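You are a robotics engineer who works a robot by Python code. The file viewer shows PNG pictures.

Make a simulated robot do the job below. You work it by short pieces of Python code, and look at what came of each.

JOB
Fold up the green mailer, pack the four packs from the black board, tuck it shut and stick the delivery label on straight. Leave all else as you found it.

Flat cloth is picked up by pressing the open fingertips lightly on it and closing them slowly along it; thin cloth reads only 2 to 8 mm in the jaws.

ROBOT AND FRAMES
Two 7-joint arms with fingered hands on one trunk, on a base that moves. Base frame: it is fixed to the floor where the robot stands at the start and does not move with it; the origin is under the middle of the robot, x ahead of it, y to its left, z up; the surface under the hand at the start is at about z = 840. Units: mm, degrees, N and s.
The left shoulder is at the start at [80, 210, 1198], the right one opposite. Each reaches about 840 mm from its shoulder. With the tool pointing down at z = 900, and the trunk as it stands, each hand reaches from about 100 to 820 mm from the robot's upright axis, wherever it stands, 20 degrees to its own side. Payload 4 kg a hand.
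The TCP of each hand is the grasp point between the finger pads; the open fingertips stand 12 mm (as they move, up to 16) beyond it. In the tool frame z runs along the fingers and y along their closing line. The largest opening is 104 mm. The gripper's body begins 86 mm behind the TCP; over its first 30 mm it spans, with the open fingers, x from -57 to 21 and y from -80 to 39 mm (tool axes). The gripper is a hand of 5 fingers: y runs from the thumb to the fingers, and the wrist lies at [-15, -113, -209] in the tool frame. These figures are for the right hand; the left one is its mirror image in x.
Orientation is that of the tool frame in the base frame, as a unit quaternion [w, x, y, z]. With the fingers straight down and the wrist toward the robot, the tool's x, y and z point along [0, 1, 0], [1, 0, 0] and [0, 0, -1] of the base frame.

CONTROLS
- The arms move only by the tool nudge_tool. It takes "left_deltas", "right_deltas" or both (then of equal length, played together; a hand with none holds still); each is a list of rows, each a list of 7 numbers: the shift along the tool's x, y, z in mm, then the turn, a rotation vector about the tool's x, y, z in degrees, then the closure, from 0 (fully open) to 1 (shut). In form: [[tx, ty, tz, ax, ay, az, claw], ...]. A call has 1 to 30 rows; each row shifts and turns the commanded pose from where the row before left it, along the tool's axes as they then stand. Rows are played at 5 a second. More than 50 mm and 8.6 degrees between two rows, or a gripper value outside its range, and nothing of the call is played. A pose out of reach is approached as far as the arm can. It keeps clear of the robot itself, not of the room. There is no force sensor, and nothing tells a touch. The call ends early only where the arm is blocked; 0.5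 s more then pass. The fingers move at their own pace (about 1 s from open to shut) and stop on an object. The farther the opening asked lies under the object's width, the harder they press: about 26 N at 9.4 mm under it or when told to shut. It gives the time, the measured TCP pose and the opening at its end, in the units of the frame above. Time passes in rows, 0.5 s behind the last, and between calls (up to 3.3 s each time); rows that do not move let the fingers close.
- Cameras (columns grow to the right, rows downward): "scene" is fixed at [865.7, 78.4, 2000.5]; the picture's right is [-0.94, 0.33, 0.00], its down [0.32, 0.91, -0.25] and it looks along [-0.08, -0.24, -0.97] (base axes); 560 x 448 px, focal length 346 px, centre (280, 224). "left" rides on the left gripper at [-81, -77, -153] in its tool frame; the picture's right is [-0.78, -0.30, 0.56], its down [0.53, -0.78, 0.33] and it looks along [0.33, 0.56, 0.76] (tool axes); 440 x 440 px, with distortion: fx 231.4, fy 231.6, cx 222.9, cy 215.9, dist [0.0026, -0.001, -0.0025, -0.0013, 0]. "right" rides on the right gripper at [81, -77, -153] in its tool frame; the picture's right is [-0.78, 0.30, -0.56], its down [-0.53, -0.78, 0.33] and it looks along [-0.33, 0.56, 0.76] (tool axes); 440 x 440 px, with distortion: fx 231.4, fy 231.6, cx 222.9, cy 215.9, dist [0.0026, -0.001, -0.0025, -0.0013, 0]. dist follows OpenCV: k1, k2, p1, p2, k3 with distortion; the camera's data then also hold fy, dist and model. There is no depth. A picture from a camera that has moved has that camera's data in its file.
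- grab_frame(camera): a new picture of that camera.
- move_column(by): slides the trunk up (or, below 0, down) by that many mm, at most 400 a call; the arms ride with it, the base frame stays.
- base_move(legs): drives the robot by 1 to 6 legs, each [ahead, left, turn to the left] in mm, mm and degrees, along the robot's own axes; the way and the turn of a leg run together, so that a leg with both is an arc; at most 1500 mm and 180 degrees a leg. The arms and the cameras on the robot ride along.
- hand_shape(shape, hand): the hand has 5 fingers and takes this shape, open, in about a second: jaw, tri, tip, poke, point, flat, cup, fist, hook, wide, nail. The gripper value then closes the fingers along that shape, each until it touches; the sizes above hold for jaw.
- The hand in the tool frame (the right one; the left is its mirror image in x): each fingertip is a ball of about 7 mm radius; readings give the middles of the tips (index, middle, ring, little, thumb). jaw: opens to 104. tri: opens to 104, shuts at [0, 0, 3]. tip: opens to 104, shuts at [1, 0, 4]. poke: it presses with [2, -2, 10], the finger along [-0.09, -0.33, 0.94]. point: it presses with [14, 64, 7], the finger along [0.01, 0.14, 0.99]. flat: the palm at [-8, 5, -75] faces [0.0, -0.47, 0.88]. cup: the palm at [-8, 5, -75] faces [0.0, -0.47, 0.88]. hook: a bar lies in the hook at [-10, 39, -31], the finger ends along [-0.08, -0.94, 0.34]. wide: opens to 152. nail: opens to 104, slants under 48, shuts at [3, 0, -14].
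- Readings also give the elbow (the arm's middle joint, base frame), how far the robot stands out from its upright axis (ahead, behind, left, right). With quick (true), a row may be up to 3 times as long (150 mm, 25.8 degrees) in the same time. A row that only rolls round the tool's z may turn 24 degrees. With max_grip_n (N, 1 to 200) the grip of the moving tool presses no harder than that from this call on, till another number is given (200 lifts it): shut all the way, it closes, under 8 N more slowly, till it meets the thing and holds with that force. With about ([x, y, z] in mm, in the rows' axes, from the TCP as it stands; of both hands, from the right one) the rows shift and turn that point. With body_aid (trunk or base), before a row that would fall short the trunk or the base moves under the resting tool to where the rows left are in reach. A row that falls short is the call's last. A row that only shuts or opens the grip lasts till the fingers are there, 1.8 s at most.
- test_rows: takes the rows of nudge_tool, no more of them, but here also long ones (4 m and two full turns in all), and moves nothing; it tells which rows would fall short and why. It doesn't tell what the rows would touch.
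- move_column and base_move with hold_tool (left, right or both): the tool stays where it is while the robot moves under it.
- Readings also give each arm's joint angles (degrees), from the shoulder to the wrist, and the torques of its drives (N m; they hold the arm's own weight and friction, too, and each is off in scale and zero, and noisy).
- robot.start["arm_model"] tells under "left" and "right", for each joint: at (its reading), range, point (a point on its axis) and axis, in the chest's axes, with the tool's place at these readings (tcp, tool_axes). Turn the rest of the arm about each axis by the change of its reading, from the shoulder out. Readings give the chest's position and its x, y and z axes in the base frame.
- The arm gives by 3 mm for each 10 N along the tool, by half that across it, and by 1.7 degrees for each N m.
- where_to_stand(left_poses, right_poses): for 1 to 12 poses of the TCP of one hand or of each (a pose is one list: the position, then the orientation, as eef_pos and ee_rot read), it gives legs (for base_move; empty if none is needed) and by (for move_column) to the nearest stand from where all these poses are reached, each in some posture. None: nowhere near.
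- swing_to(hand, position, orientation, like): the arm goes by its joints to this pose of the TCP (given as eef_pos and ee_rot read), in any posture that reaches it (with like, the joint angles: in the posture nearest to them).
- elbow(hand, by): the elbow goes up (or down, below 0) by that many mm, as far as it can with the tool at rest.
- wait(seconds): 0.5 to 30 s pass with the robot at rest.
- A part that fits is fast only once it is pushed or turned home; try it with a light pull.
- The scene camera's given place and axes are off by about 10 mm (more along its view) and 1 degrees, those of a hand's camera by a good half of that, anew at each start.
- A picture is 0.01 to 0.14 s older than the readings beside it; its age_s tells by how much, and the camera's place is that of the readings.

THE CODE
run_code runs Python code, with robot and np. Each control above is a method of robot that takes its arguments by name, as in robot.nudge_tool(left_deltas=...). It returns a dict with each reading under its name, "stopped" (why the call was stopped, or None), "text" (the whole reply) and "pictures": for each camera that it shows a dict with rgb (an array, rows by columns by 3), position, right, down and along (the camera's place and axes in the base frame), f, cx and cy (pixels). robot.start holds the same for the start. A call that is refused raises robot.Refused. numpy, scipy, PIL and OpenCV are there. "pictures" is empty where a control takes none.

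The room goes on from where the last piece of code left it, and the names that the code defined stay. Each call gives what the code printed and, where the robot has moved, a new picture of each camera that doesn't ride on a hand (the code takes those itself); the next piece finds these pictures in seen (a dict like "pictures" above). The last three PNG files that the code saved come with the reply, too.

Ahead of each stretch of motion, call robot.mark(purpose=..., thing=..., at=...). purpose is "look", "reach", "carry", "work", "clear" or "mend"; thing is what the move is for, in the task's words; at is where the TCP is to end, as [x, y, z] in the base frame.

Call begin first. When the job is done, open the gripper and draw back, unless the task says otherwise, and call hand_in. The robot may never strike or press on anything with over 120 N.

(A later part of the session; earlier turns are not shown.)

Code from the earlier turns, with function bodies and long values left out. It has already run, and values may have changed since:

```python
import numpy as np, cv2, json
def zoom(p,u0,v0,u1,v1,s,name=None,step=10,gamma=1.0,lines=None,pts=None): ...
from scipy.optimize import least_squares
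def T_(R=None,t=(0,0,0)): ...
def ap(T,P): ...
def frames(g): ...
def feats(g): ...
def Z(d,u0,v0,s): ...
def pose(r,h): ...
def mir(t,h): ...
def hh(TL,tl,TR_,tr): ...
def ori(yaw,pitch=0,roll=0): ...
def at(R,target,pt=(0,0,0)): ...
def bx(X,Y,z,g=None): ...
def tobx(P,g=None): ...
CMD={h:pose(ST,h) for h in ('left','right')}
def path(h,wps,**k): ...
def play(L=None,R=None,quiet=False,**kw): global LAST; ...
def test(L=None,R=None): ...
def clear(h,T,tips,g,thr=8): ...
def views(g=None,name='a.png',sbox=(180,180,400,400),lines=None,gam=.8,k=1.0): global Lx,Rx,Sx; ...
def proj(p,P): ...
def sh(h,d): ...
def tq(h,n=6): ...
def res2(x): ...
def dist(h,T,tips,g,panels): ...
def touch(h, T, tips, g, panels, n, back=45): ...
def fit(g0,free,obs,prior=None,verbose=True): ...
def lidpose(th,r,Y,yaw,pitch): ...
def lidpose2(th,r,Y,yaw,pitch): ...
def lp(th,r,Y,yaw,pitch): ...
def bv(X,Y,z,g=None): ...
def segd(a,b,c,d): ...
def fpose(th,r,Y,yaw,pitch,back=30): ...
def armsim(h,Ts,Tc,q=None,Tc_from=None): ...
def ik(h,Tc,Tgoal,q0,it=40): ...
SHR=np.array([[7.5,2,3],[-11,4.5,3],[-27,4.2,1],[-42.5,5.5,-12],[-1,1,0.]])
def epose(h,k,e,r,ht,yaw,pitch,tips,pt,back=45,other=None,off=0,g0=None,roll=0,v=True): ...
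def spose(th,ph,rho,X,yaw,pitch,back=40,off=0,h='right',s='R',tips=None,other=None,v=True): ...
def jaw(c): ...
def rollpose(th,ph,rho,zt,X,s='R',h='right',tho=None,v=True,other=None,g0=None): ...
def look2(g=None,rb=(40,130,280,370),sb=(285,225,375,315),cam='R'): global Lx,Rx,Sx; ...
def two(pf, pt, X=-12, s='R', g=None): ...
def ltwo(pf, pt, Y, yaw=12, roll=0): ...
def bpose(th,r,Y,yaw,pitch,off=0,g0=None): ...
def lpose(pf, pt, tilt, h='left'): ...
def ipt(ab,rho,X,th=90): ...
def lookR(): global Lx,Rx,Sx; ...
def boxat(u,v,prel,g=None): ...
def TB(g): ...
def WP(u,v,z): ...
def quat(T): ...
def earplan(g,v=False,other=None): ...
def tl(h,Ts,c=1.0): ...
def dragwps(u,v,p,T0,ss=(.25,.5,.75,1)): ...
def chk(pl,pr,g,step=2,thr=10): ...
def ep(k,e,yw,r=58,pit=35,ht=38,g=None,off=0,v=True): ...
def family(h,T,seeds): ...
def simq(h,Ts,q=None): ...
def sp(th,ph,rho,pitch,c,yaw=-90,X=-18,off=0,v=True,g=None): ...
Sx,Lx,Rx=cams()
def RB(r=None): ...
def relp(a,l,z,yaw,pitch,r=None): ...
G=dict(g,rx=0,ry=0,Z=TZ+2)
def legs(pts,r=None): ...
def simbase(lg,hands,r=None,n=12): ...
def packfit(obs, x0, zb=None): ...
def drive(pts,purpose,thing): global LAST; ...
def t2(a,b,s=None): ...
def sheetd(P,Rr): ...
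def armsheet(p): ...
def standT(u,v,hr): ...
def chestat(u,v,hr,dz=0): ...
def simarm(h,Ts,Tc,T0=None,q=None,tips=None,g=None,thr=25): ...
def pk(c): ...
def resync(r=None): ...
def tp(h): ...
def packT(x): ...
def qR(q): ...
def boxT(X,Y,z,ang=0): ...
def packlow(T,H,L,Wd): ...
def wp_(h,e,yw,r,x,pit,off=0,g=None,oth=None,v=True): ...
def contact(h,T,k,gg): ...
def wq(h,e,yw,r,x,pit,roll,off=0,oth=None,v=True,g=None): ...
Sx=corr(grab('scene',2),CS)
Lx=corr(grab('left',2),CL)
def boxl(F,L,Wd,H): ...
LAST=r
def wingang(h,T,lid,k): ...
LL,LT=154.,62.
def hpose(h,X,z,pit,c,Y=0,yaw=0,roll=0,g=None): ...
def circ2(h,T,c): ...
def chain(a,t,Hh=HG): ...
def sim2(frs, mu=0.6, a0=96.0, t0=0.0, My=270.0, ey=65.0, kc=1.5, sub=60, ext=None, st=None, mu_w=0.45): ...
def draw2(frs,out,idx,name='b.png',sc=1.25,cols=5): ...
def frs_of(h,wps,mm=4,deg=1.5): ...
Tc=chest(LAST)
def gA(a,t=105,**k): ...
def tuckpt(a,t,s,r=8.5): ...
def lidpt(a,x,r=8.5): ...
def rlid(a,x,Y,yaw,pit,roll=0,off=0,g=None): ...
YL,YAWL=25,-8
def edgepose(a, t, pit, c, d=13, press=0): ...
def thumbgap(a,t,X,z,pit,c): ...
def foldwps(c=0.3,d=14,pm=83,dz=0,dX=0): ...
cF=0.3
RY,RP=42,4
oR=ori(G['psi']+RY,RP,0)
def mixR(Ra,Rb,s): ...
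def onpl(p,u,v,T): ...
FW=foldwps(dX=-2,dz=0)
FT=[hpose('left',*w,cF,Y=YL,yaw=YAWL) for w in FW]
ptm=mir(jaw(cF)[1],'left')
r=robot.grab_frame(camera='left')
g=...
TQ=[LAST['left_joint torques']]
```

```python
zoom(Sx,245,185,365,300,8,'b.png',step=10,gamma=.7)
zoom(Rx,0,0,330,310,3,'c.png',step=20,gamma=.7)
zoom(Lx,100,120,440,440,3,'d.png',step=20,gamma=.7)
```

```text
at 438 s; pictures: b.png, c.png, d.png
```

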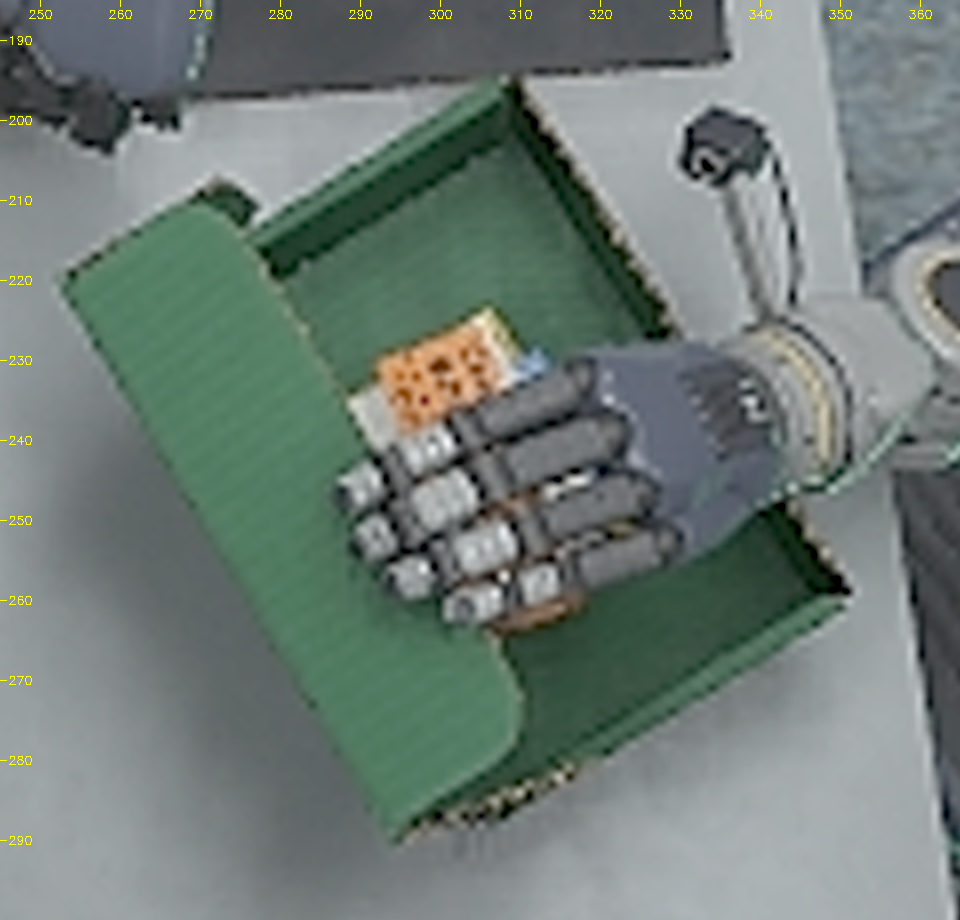

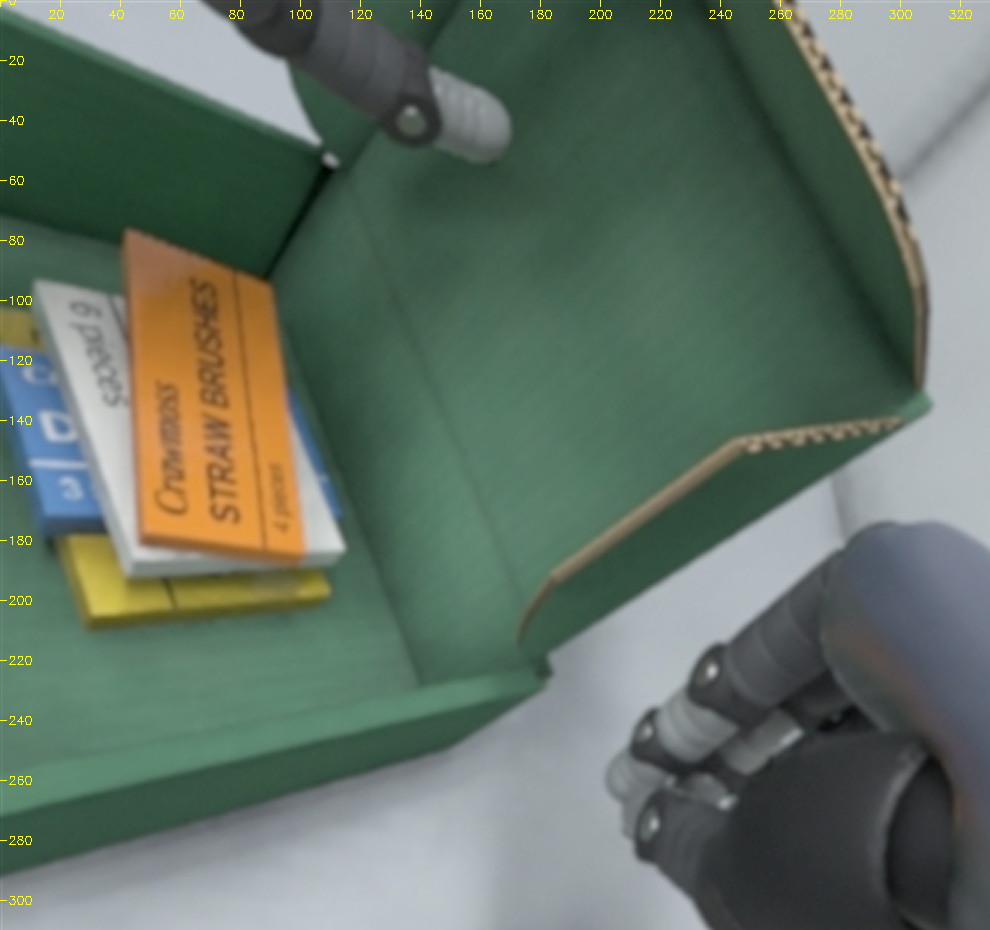

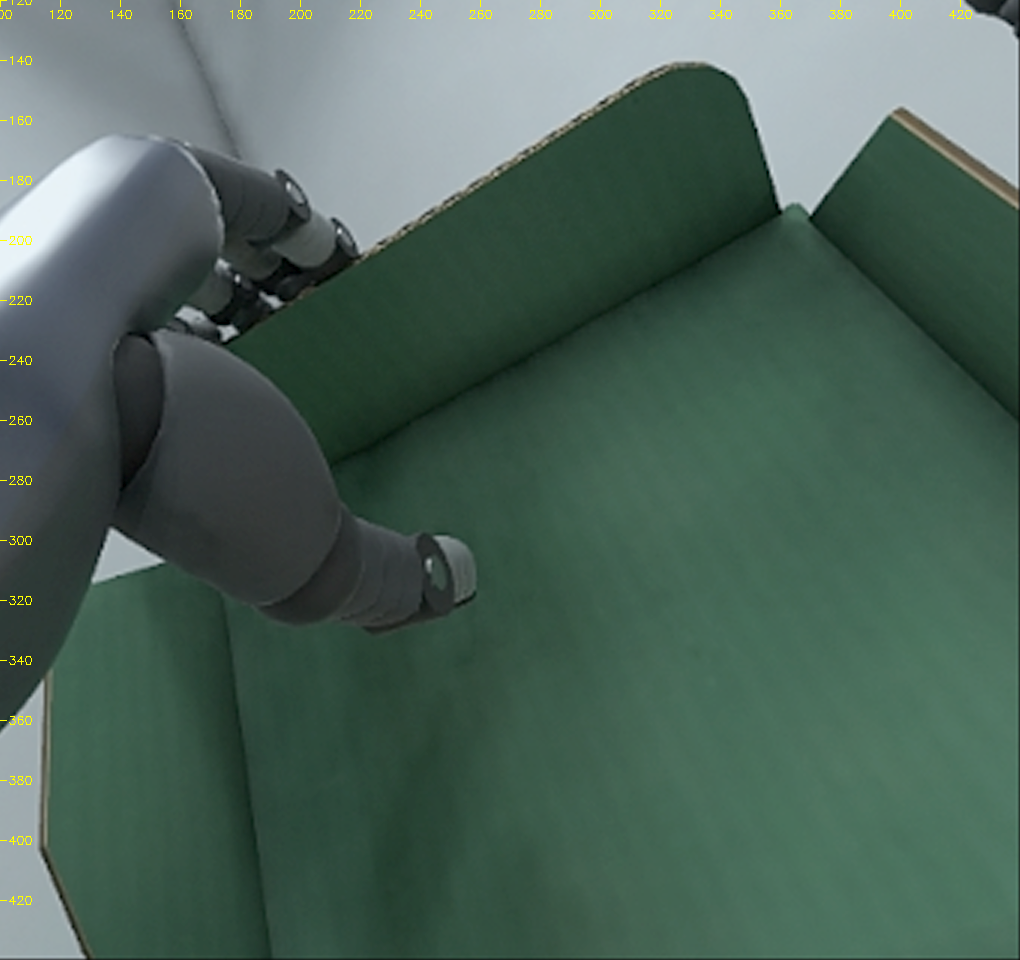

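```python
def feats2(g):
    f=feats(g);T=frames(g)
    for s,sg in (('L',1),('R',-1)):
        f['iB'+s]=ap(T['base'],[g['b']-1.5,sg*(g['a']-9.5),1.5]);f['lf'+s]=ap(T['lid'],[g['Ll'],sg*113,0]);f['tk'+s]=ap(T['tuck'],[0,sg*108,0])
    return f
def fit2(g0,free,obs,prior=None,edges=()):
    sig=np.array([(prior or {}).get(k,30.) for k in free]);x0=np.array([g0.get(k,0.) for k in free])
    def mk(x):
        g=dict(g0);g.update(zip(free,x));g['Z']=842+g['b']*abs(np.sin(np.radians(g['ry'])));return g
    def rs(x):
        g=mk(x);f=feats2(g);r=[((proj(p,f[k])-o[k])/(0.5 if p['f']>300 else 1.5)) for p,o in obs for k in o]+[(x-x0)/sig];T=frames(g)
        for p,pan,xx,uv in edges:
            a,b=proj(p,ap(T[pan],[g[xx] if xx else 0,-60,0])),proj(p,ap(T[pan],[g[xx] if xx else 0,20,0]));d=(b-a)/np.linalg.norm(b-a);w=np.array(uv)-a
            r.append([(d[0]*w[1]-d[1]*w[0])/(0.5 if p['f']>300 else 1.0)])
        return np.concatenate(r)
    s=least_squares(lambda d:rs(x0+d),np.zeros(len(x0)),loss='soft_l1',f_scale=2);g=mk(x0+s.x);sd=np.sqrt(np.diag(np.linalg.inv(s.jac.T@s.jac)));f=feats2(g)
    print(' '.join(f'{k}={g[k]:.1f}({d:.1f})' for k,d in zip(free,sd)),'rms',np.sqrt(np.mean(s.fun**2)).round(2),{k:(proj(p,f[k])-o[k]).round(1).tolist() for p,o in obs for k in o if np.abs(proj(p,f[k])-o[k]).max()>(1.5 if p['f']>300 else 4)})
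    return g
g=fit2(gA(100,70,WL=84,WR=85,ry=7),['X','Y','psi','ry','lid','tuck','WL','WR'],
 [(Sx,Z(dict(ftR=(517,78),ftL=(848,594),lfL=(393,843),lfR=(60,290)),245,185,8)),
  (Rx,Z(dict(lfR=(930,400),w1R=(738,441),lrL=(343,163),iBL=(268,280)),0,0,3)),
  (Lx,Z(dict(lfR=(795,205),w1R=(898,110),w0L=(42,850)),100,120,3))],
 edges=[(Lx,'tuck','Lt',(100+400/3,120+232/3)),(Lx,'tuck','Lt',(100+600/3,120+103/3)),(Rx,'tuck','Lt',(787/3,0)),(Rx,'tuck','Lt',(880/3,160/3))])
gT=g
print(tobx(ap(frames(g)['base'],[80,0,0])),tobx(ap(frames(g)['lid'],[0,0,0])),tobx(ap(frames(g)['tuck'],[0,0,0])),tobx(ap(frames(g)['tuck'],[63,0,0])))
print([ap(np.linalg.inv(frames(g)['tuck']),P).round(1) for P,_,_ in tp('left')])
views(g,sbox=(230,160,400,320))
```

```text
X=693.4(1.2) Y=-82.1(0.7) psi=11.5(0.3) ry=13.0(1.2) lid=0.5(1.4) tuck=74.8(0.6) WL=83.0(1.9) WR=83.7(0.9) rms 1.15 {'lfR': [-0.1, -1.6], 'w0L': [-1.3, -4.0]}
[75.19606084  1.01568684  2.01512115] [94.41042688  0.98025352 73.29330281] [133.11950644   0.90886988 222.45459743] [ 78.40658534   1.0097663  253.68737004]
[array([53.4,  6. , -6.5]), array([ 53.3,  23.6, -10. ]), array([54.9, 39.8, -9.5]), array([64.8, 57.5, -7.5]), array([23.1, 14.3, 74.3])]
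at 438 s; pictures: a.png, s.png
```

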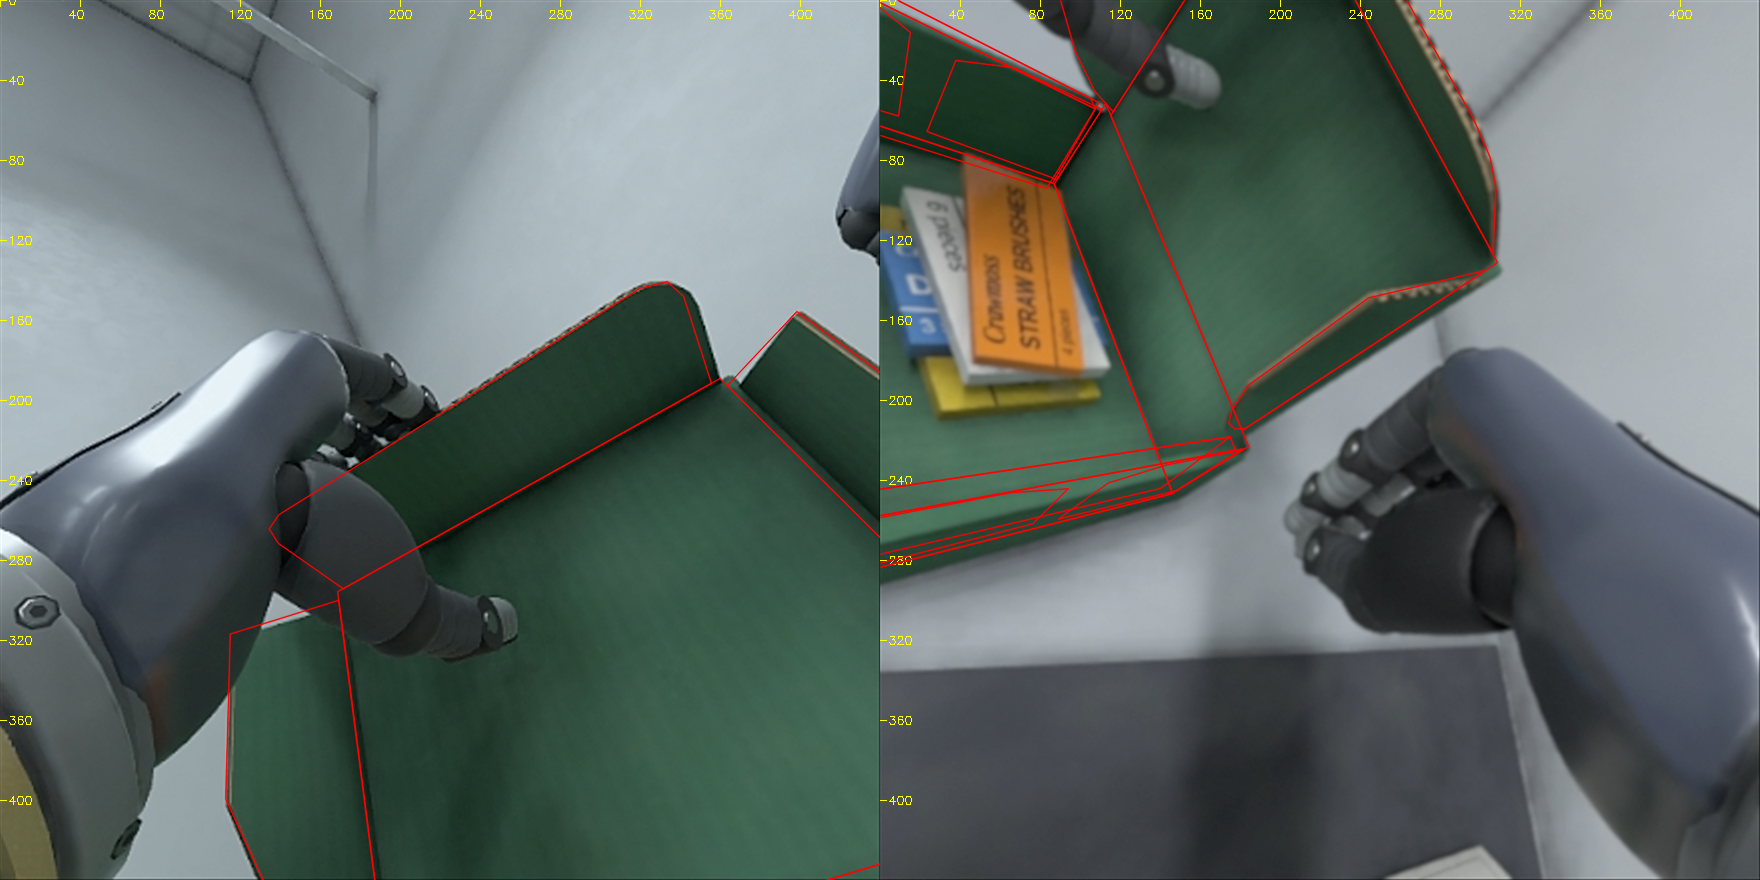

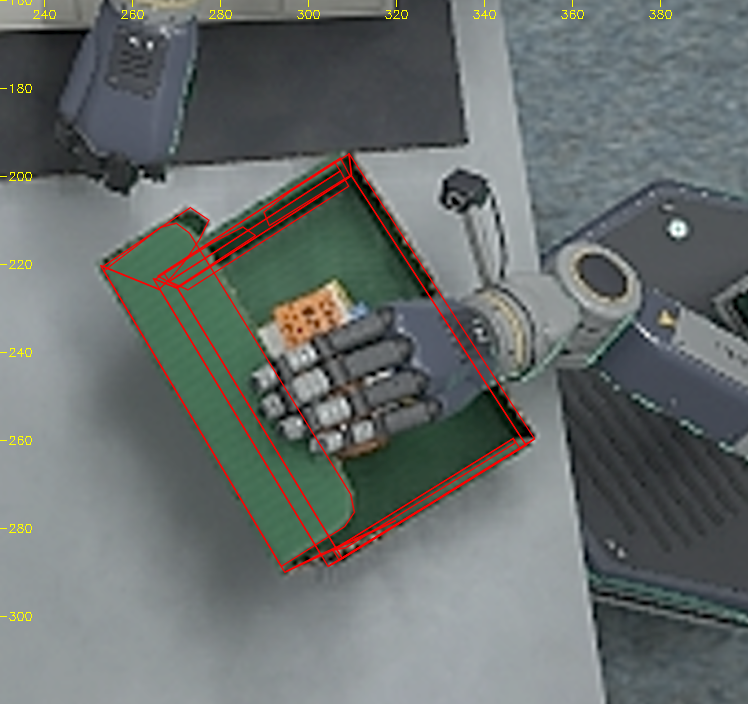

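```python
def lt(a,t,s,pit,press=2.0,c=None,g=None,dX=0):
    X,z=tuckpt(a,t,s,8.5-press);return hpose('left',X+dX,z,pit,c or cF,Y=YL,yaw=YAWL,g=g)
ST=[(92,86,52,76),(80,97,51,68),(66,101,49,62)]
wl=[hpose('left',66,252,79,cF,Y=YL,yaw=YAWL)]+[lt(*s,dX=-1) for s in ST]
pl=path('left',wl,mm=9,deg=2.5,pt=ptm)
T66,nm,c_=rlid(66,50,-78,RY,RP,off=-13);print(nm,c_,tobx(ap(T66,SHR[0])).round())
wr=[at(oR,bx(88,-150,138),SHR[0]),T_(None,bv(8,-28,2))@T66,T66]
pr=path('right',wr,mm=14);pr=[(CMD['right'],1.0)]*(len(pl)-len(pr))+pr
print(len(pl))
def state_of(T,s=51):
    # lid and tuck angles that go with the left fingertip's place
    P=tobx(ap(T,ptm))[[0,2]];r=least_squares(lambda x:tuckpt(x[0],x[1],s,6.5)-P,[80,90]);return r.x
for i in range(len(pl)):
    a,t=state_of(pl[i][0]);g=gA(a,t,WL=84,WR=85)
    print(i,round(a),round(t),clear('left',pl[i][0],jaw(cF),g,12),clear('right',pr[i][0],SHR,g,16),hh(pl[i][0],jaw(cF),pr[i][0],SHR))
simarm('right',wr,Tc,tips=SHR,g=g)
test(pl,pr)
```

```text
ta [101. -98. -17.] [ 84. -78. 131.]
18
0 107 75 {'tuck': ('f0c', -6.4)} {} ('f0c', 'palm', 154)
1 105 76 {'tuck': ('f0c', -5.9)} {} ('f0c', 'palm', 153)
2 103 78 {'tuck': ('f0c', -5.0)} {} ('f0c', 'palm', 153)
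3 100 79 {'tuck': ('f0c', -4.4)} {} ('f0c', 'palm', 152)
4 98 81 {'tuck': ('f0c', -4.3)} {} ('f0c', 'palm', 152)
5 95 82 {'tuck': ('f0c', -4.1)} {} ('f0c', 'palm', 153)
6 93 84 {'tuck': ('f0c', -4.0)} {} ('f0c', 'palm', 153)
7 91 86 {'tuck': ('f0c', -3.8)} {} ('f0c', 'palm', 154)
8 88 88 {'tuck': ('f0c', -3.6)} {} ('f0c', 'palm', 155)
9 86 90 {'tuck': ('f1c', -3.6)} {} ('f0c', 'palm', 156)
10 84 93 {'tuck': ('f1c', -3.6)} {} ('f0c', 'palm', 155)
11 81 95 {'tuck': ('f1c', -3.6)} {} ('f0a', 'cam', 147)
12 79 97 {'tuck': ('f1c', -3.6)} {} ('f0a', 'cam', 137)
13 76 98 {'tuck': ('f1c', -3.6)} {'lid': ('f0c', 14.7)} ('f0a', 'cam', 125)
14 73 99 {'tuck': ('f1c', -3.6)} {'lid': ('ta', 13.9), 'WR': ('ta', 14.6)} ('f0a', 'cam', 115)
15 70 100 {'tuck': ('f1c', -3.6)} {'lid': ('ta', 11.9), 'WR': ('ta', 14.4)} ('f0a', 'cam', 107)
16 68 100 {'tuck': ('f1c', -3.6)} {'lid': ('ta', 12.3)} ('f0a', 'cam', 100)
17 66 101 {'tuck': ('f1c', -3.6)} {'lid': ('ta', 12.3)} ('f0a', 'cam', 96)
     r [48, 55, -28, 73, 60, -96, -46] e 0 elb [  40. -719. 1009.] arm-sheet 38 {}
     r [45, 52, -30, 78, 58, -94, -41] e 0 elb [  36. -706.  998.] arm-sheet 44 {'lid': ('f0c', 21.0), 'WR': ('f0c', 24.4)}
     r [44, 49, -31, 83, 57, -94, -37] e 0 elb [  29. -699.  988.] arm-sheet 51 {'lid': ('ta', 12.3), 'tuck': ('fl', 24.2), 'WR': ('ta', 17.9)}
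TEST every row is in reach
left fingertips at the last pose, as now bent (base frame): [[668.0, -80.0, 1032.0], [668.0, -63.0, 1033.0], [664.0, -47.0, 1036.0], [652.0, -32.0, 1043.0], [627.0, -76.0, 956.0]]
right fingertips at the last pose, as now bent (base frame): [[796.0, -141.0, 971.0], [809.0, -152.0, 971.0], [823.0, -160.0, 974.0], [836.0, -169.0, 988.0], [798.0, -150.0, 974.0]]
at 438 s; pictures: scene
```

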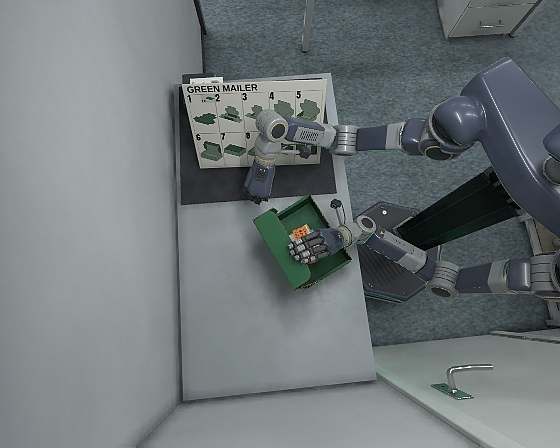

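```python
pl=path('left',wl[:3],mm=9,deg=2.5,pt=ptm)
robot.mark(purpose='work',thing='lid of the green mailer (tuck it shut)',at=lt(20,104,45,46)[:3,3].tolist())
play(pl)
TQ.append(LAST['left_joint torques']);print(TQ[-1])
print(tobx(ap(pose(LAST,'left'),np.array(LAST['left_fingertips']))).round(1))
views(gA(80,97,WL=84,WR=85),sbox=(230,160,400,320))
```

```text
left tcp [678.3, -70.8, 1022.5] err [ 2.2 -1.2  2.5] [ 0.2 -0.4 -0. ] gap 73.4 q [-52, 20, -21, 84, -94, -62, 84] elbW [-283. -280.  908.]
[-1.16, 7.3, 1.09, 3.11, -0.09, 0.04, -0.1]
[[  2.7   6.  221.1]
 [  6.8  23.7 221.8]
 [  5.5  40.3 223.3]
 [ -5.7  56.5 227.9]
 [-29.3  17.  139.2]]
at 441 s; pictures: scene, a.png, s.png
```

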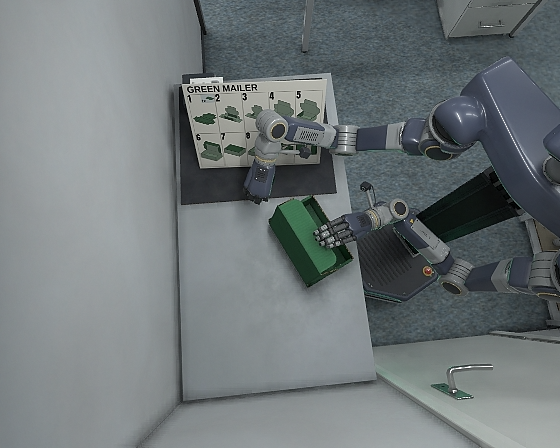

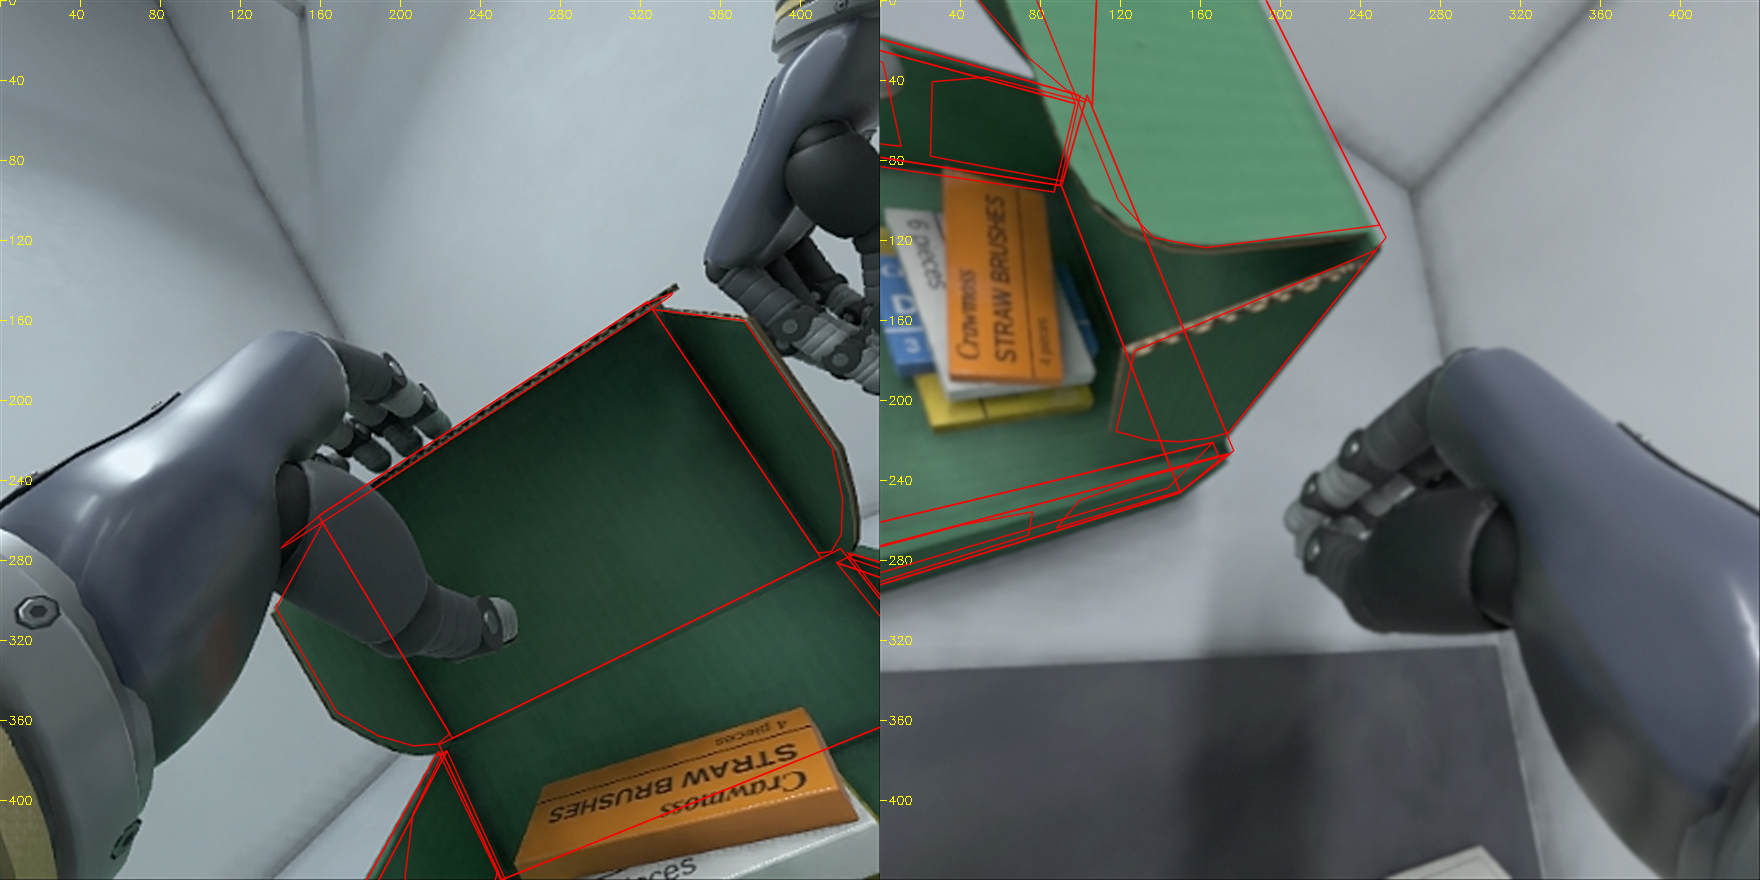

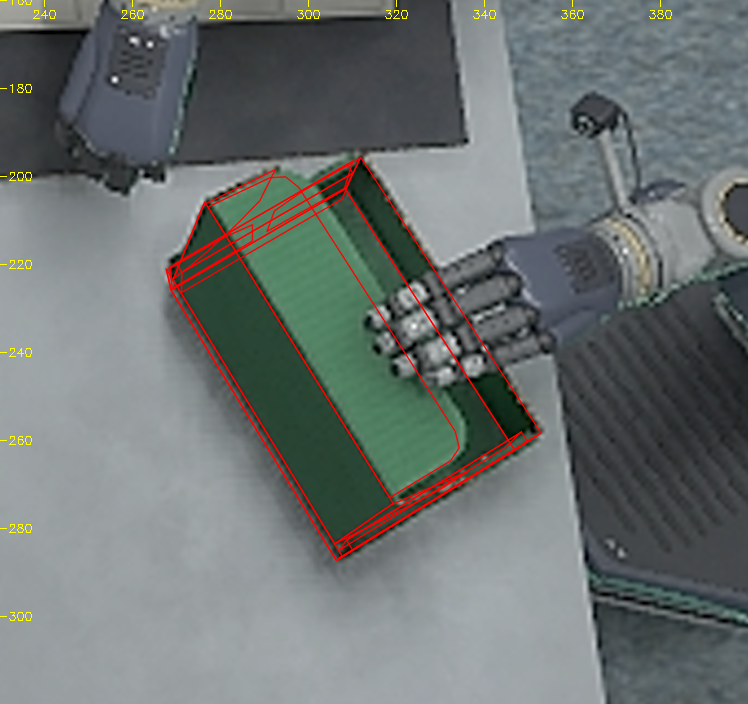

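```python
zoom(Rx,40,0,280,280,4,'b.png',step=20,gamma=.7)
zoom(Lx,120,130,440,440,3.4,'c.png',step=20,gamma=.6)
zoom(Sx,255,185,365,300,8,'d.png',step=10,gamma=.7)
```

```text
at 441 s; pictures: b.png, c.png, d.png
```

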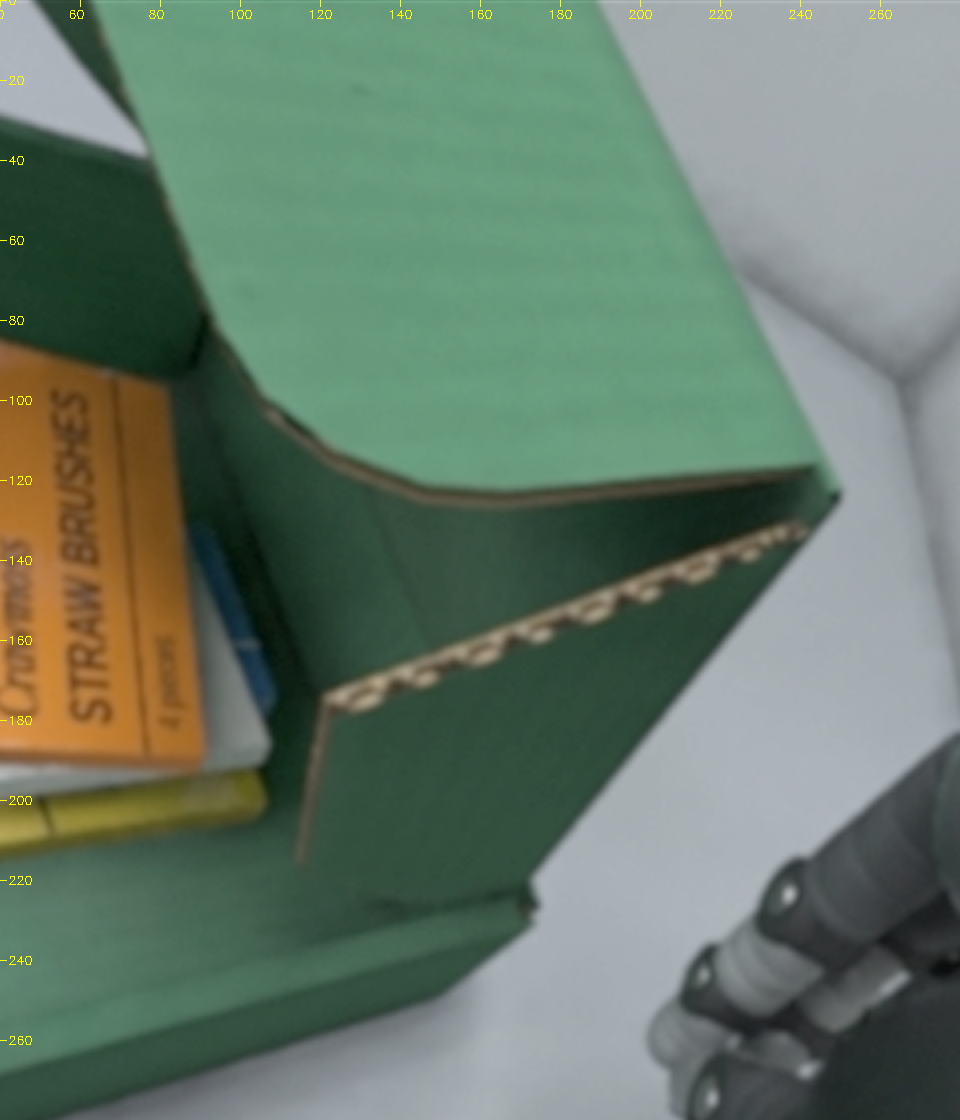

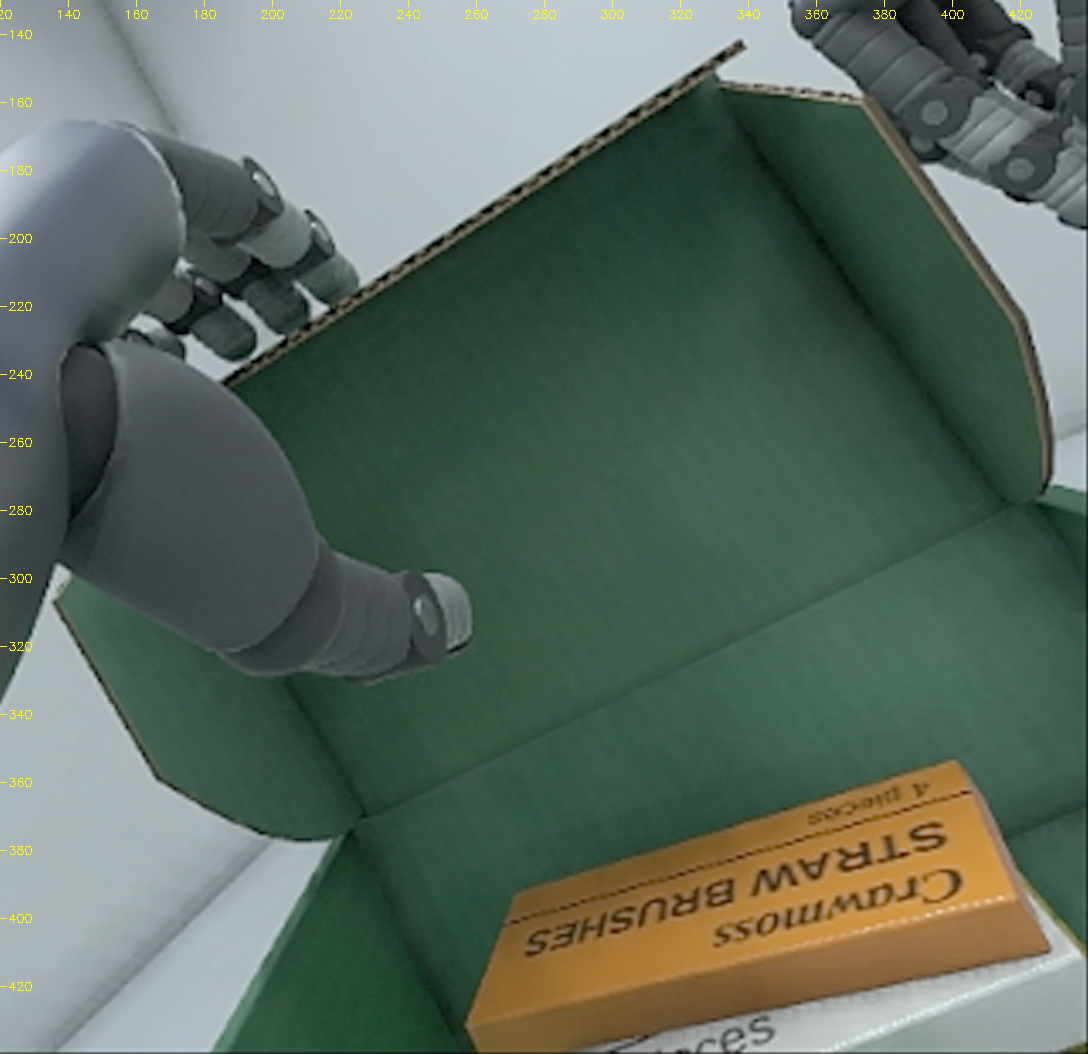

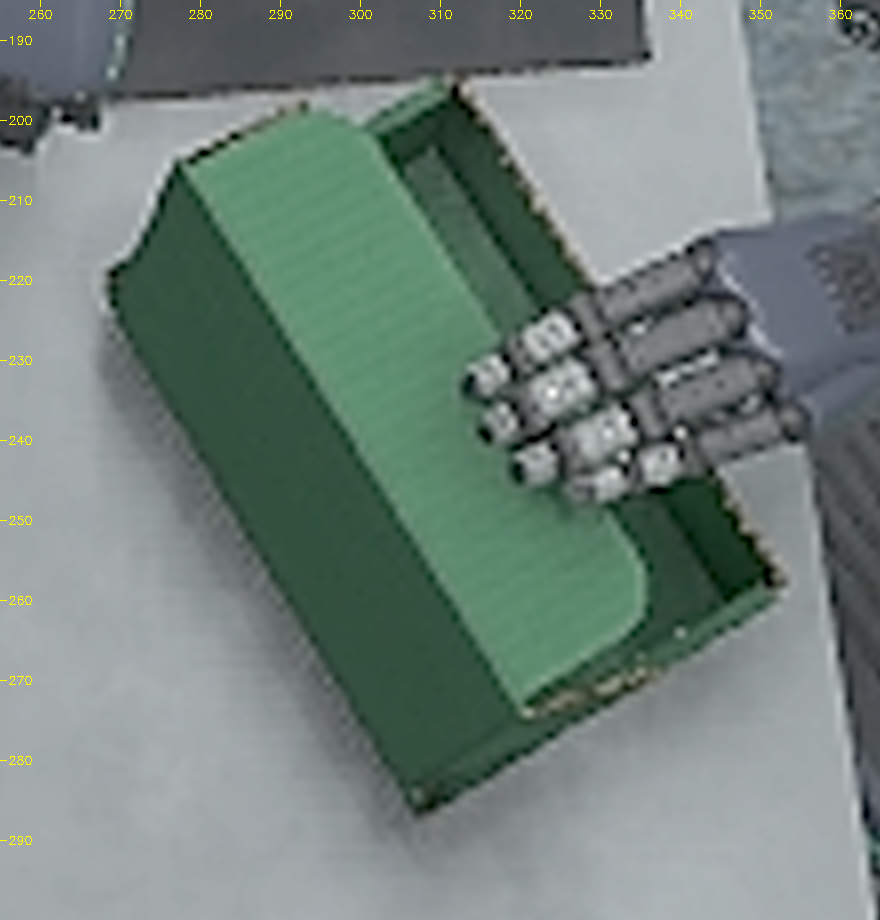

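```python
g=fit2(gA(80,96,WL=84,WR=85),['X','Y','psi','B','lid','tuck','WL','WR','Lt','F'],
 [(Sx,Z(dict(ftR=(455,85),ftL=(780,582),lfL=(525,714),lfR=(181,163)),255,185,8)),
  (Rx,Z(dict(lfR=(836,494),w1R=(326,702),w0R=(302,865),cBR=(436,994)),40,0,4)),
  (Lx,Z(dict(w1R=(868,100),w0R=(1020,315),w0L=(158,778),w1L=(56,603)),120,130,3.4))],
 edges=[(Lx,'tuck','Lt',(120+300/3.4,130+335/3.4)),(Lx,'tuck','Lt',(120+600/3.4,130+137/3.4)),(Rx,'tuck','Lt',(40+100/4,20/4)),(Rx,'tuck','Lt',(40+200/4,292/4)),(Lx,'lid',None,(120+400/3.4,130+800/3.4)),(Lx,'lid',None,(120+900/3.4,130+558/3.4))],prior=dict(B=3,F=3,Lt=3))
def side(g):
    F=frames(g);o={k:tobx(ap(F[p],[x,0,0]))[[0,2]].round(1).tolist() for k,p,x in (('H','lid',0),('E','tuck',0),('tip','tuck',g['Lt']),('Ftop','F',g['Hf']))};print(o,'alpha',round(180-g['B']-g['lid']+g['ry'],1))
    print([ap(np.linalg.inv(F['tuck']),P).round(1).tolist() for P,_,_ in tp('left')[:4]])
side(g);g80=g
```

```text
X=694.4(1.7) Y=-83.5(0.7) psi=11.6(0.3) B=87.9(1.4) lid=12.7(1.5) tuck=95.2(0.7) WL=82.8(1.5) WR=84.9(0.7) Lt=66.6(0.6) F=86.7(1.6) rms 0.76 {}
{'H': [80.7, 75.8], 'E': [52.4, 227.2], 'tip': [-11.7, 209.1], 'Ftop': [-86.2, 72.6]} alpha 79.4
[[49.4, 6.4, -7.6], [45.3, 24.1, -7.2], [46.2, 40.7, -8.9], [55.7, 56.9, -16.4]]
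at 441 s; pictures: none, as the robot has not moved
```

```python
HG=np.array([80.7,75.8]);LT=65.
def chain(a,t,Hh=None):
    Hh=HG if Hh is None else Hh
    a,t=np.radians([a,t]);d1=np.array([-np.cos(a),np.sin(a)]);d2=np.array([-np.cos(a-t),np.sin(a-t)]);E=Hh+LL*d1
    return E,E+LT*d2,d1,d2
GB=dict(g80);GB['Lt']=65.
def gA(a,t=103,**k):
    g=dict(GB);g.update(lid=180-GB['B']-a,tuck=t,WL=min(90,84+max(0,70-a)*.3),WR=86);g.update(k);return g
def rlid(a,x,Y,yaw,pit,roll=0,off=0):
    g=gA(a);n=frames(g)['lid'][:3,2];X,z=lidpt(a,x)
    T=at(ori(G['psi']+yaw,pit,roll),bx(X,Y,z),SHR[0]);T,k,nm,s=touch('right',T,SHR,g,['lid'],n,back=70)
    return T_(None,n*off)@T,nm,contact('right',T,'lid',g)
print(tuckpt(79.4,95.2,45.3,7.2),tobx(ap(CMD['left'],ptm)))
def lsched(a): return (a,np.interp(a,[20,45,65,79.4],[104,102,99.5,95.2]),np.interp(a,[20,79.4],[42,46.5]),np.interp(a,[15,45,79.4],[44,53,68]))
AS=[78.8,77.5,75.8,74,72,70,68,66,64,62,59.5,57,54.5,52,49.5,47,44.5,43,42]
pl=[(lt(*lsched(a),press=3.5,dX=-1),cF) for a in AS]
T66,nm,c_=rlid(66,50,-76,RY,RP,off=-11)
pr=path('right',[at(oR,bx(86,-150,138),SHR[0]),T_(None,bv(9,-28,2))@T66,T66],n=8)
for a in AS[8:]:
    T,nm,c_=rlid(a,50,-76,RY,RP,off=np.interp(a,[45,52,58,66],[4,3,0,-11]));pr.append((T,1.0))
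for i,a in enumerate(AS):
    g=gA(*lsched(a)[:2])
    print(i,a,tobx(ap(pl[i][0],ptm)).round(1),tobx(ap(pr[i][0],SHR[0])).round(1),clear('left',pl[i][0],jaw(cF),g,12),clear('right',pr[i][0],SHR,g,12),hh(pl[i][0],jaw(cF),pr[i][0],SHR)[2])
test(pl,pr)
```

```text
[  6.82259912 221.76571813] [  4.186222    25.         218.76541794]
0 78.8 [  3.8  25.  218.4] [  63.8 -168.7  139.8] {'tuck': ('f1c', -4.8)} {} 162
1 77.5 [  0.8  25.  216.4] [  78.1 -161.   139.1] {'tuck': ('f1c', -4.8)} {} 163
2 75.8 [ -3.1  25.  213.6] [  86.3 -148.6  137.9] {'tuck': ('f1c', -4.7)} {} 152
3 74 [ -7.2  25.  210.6] [  88.3 -132.2  135.8] {'tuck': ('f1c', -4.7)} {} 137
4 72 [-11.5  25.  207.1] [  89.  -114.2  133.3] {'tuck': ('f1c', -4.6)} {} 121
5 70 [-15.7  25.  203.4] [ 87.9 -97.3 131.5] {'tuck': ('f1c', -4.6)} {} 107
6 68 [-19.8  25.  199.7] [ 83.2 -83.3 130.5] {'tuck': ('f1c', -4.6)} {'lid': ('ta', 10.8)} 97
7 66 [-23.7  25.  195.8] [ 79.8 -76.  130.1] {'tuck': ('f1c', -4.5)} {'lid': ('ta', 11.1)} 92
8 64 [-27.6  25.  191.9] [ 75.3 -76.  128.8] {'tuck': ('f1c', -4.5)} {'lid': ('f0c', 8.3)} 93
9 62 [-31.3  25.  188. ] [ 71.  -76.  127.3] {'tuck': ('f1c', -4.5)} {'lid': ('f0c', 5.6)} 94
10 59.5 [-35.8  25.  183. ] [ 65.8 -76.  125. ] {'tuck': ('f1c', -4.4)} {'lid': ('f0c', 2.1)} 95
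11 57 [-40.1  25.  177.7] [ 61.5 -76.  122.9] {'tuck': ('f1c', -4.4)} {'lid': ('f0c', -0.4)} 96
12 54.5 [-44.2  25.  172.4] [ 58.4 -76.  121.3] {'tuck': ('f1c', -4.4)} {'lid': ('f0c', -1.7)} 98
13 52 [-48.   25.  166.8] [ 55.5 -76.  119.6] {'tuck': ('f1c', -4.3)} {'lid': ('f0c', -2.9)} 100
14 49.5 [-51.5  25.  161.2] [ 53.3 -76.  118.2] {'tuck': ('f1c', -4.3)} {'lid': ('f0c', -3.3)} 103
15 47 [-54.8  25.  155.3] [ 51.2 -76.  116.7] {'tuck': ('f1c', -4.3)} {'lid': ('f0c', -3.6)} 105
16 44.5 [-57.9  25.  149.4] [ 49.3 -76.  115.2] {'tuck': ('f1c', -4.2)} {'lid': ('f0c', -3.9)} 108
17 43 [-59.6  25.  145.8] [ 48.3 -76.  114.3] {'tuck': ('f1c', -4.2)} {'lid': ('f0c', -3.9)} 110
18 42 [-60.8  25.  143.4] [ 47.6 -76.  113.8] {'tuck': ('f1c', -4.2)} {'lid': ('f0c', -3.9)} 111
TEST every row is in reach
left fingertips at the last pose, as now bent (base frame): [[634.0, -87.0, 983.0], [633.0, -70.0, 984.0], [629.0, -53.0, 986.0], [618.0, -40.0, 994.0], [579.0, -84.0, 914.0]]
right fingertips at the last pose, as now bent (base frame): [[761.0, -146.0, 954.0], [773.0, -158.0, 954.0], [787.0, -166.0, 957.0], [801.0, -174.0, 971.0], [763.0, -155.0, 957.0]]
at 441 s; pictures: scene
```

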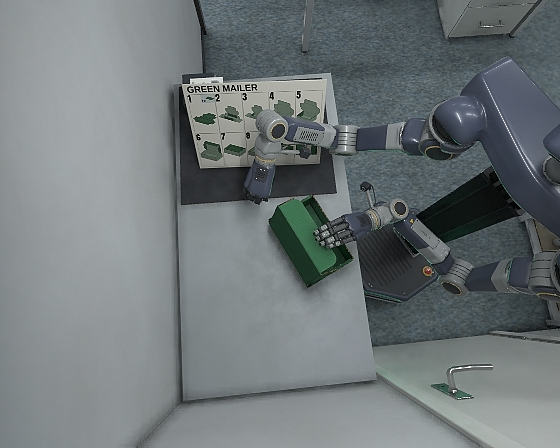

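```python
play(pl,pr)
TQ.append(LAST['left_joint torques']);print(TQ[-1])
print(tobx(ap(pose(LAST,'left'),np.array(LAST['left_fingertips']))).round(1))
print(tobx(ap(pose(LAST,'right'),np.array(LAST['right_fingertips']))).round(1))
views(gA(42,102),sbox=(230,160,400,320))
```

```text
left tcp [603.4, -83.6, 952.6] err [ 0.7 -0.4  1. ] [ 0.1  0.1 -0.1] gap 72.6 q [-62, 15, -22, 89, -80, -76, 76] elbW [-307. -276.  900.]
right tcp [763.3, -153.4, 959.5] err [0.4 0.5 2.9] [0.1 0.1 0.2] gap 0.1 q [48, 42, -31, 93, 55, -96, -36] elbW [  -2. -700.  966.]
[-1.08, 7.96, 0.32, 4.76, -1.01, 0.13, -0.1]
[[ -63.3    7.1  144.3]
 [ -60.6   24.6  143.8]
 [ -59.8   41.3  146.9]
 [ -69.2   57.3  155.1]
 [-116.7   21.1   75. ]]
[[  51.4  -74.7  115.4]
 [  60.7  -89.5  115.8]
 [  72.6 -100.8  118.9]
 [  84.2 -111.   132.3]
 [  50.5  -84.1  117.8]]
at 446 s; pictures: scene, a.png, s.png
```

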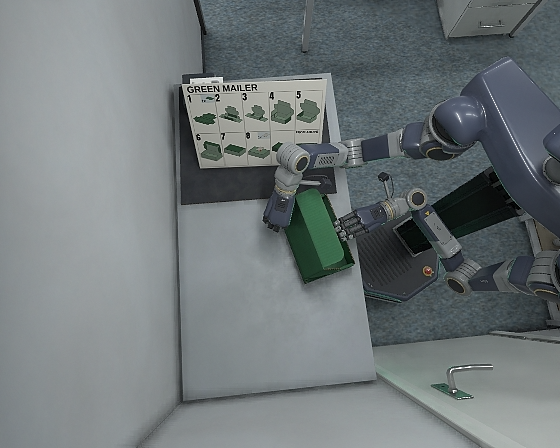

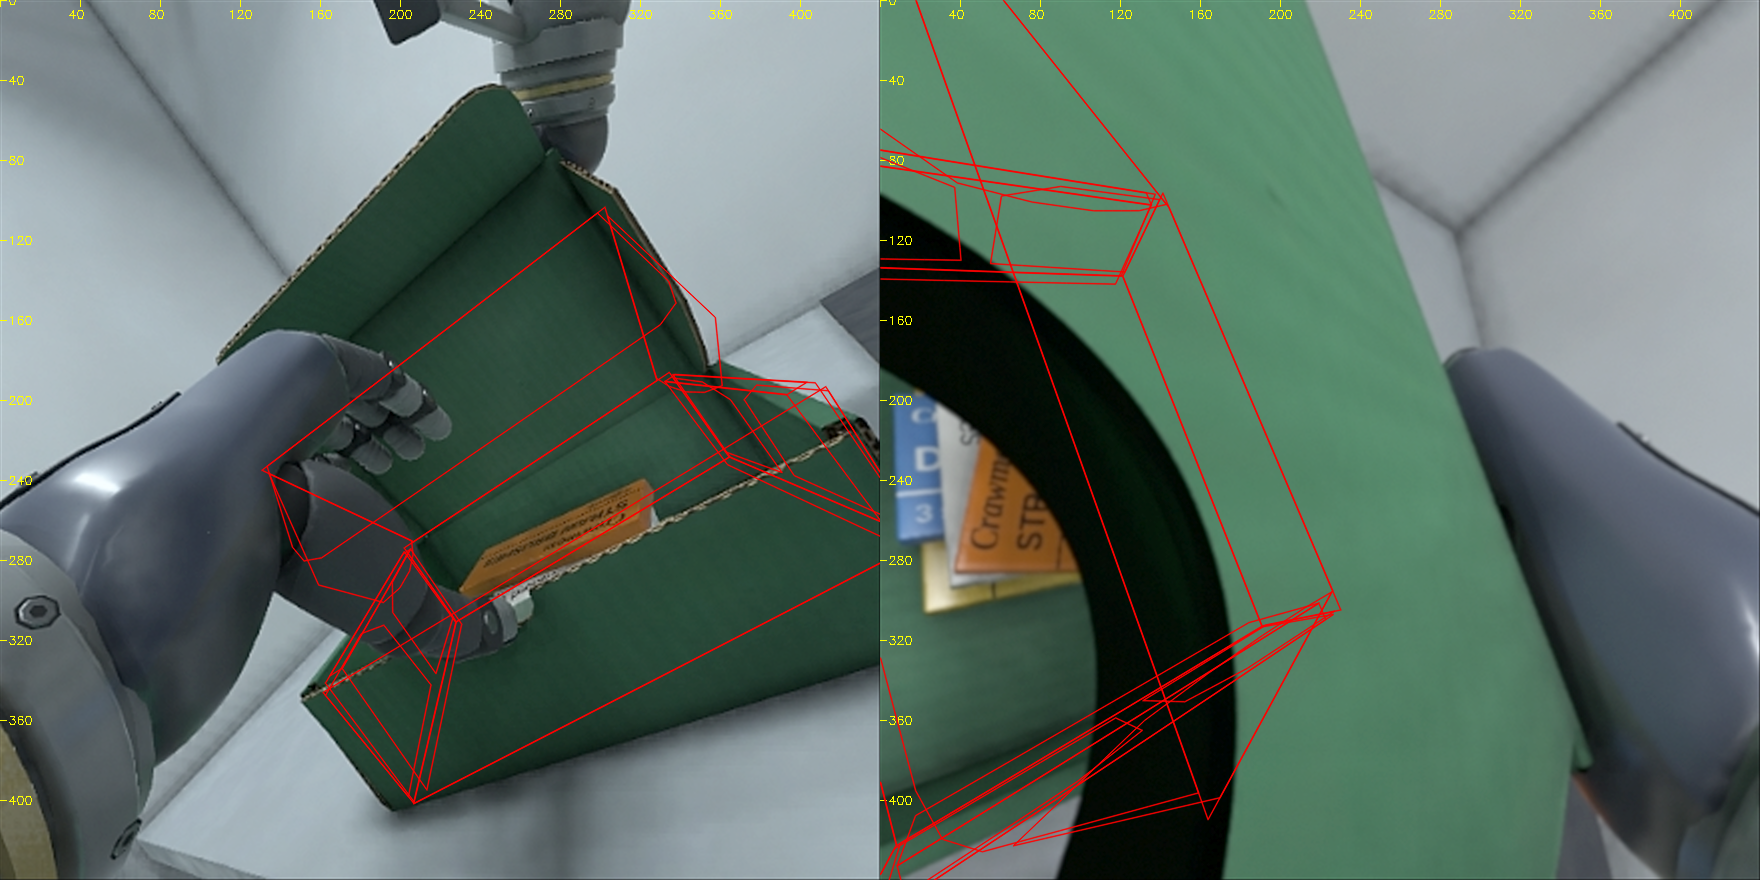

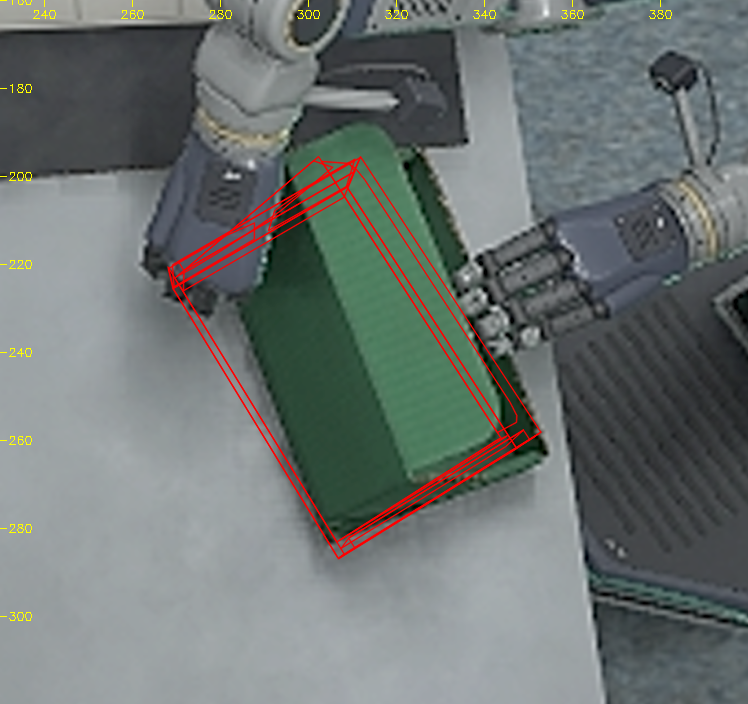

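```python
zoom(Lx,90,20,440,420,2.8,'b.png',step=20,gamma=.6)
zoom(Sx,260,175,370,295,8,'d.png',step=10,gamma=.7)
zoom(Lx,300,130,440,270,7,'c.png',step=20,gamma=.55)
```

```text
at 446 s; pictures: b.png, d.png, c.png
```

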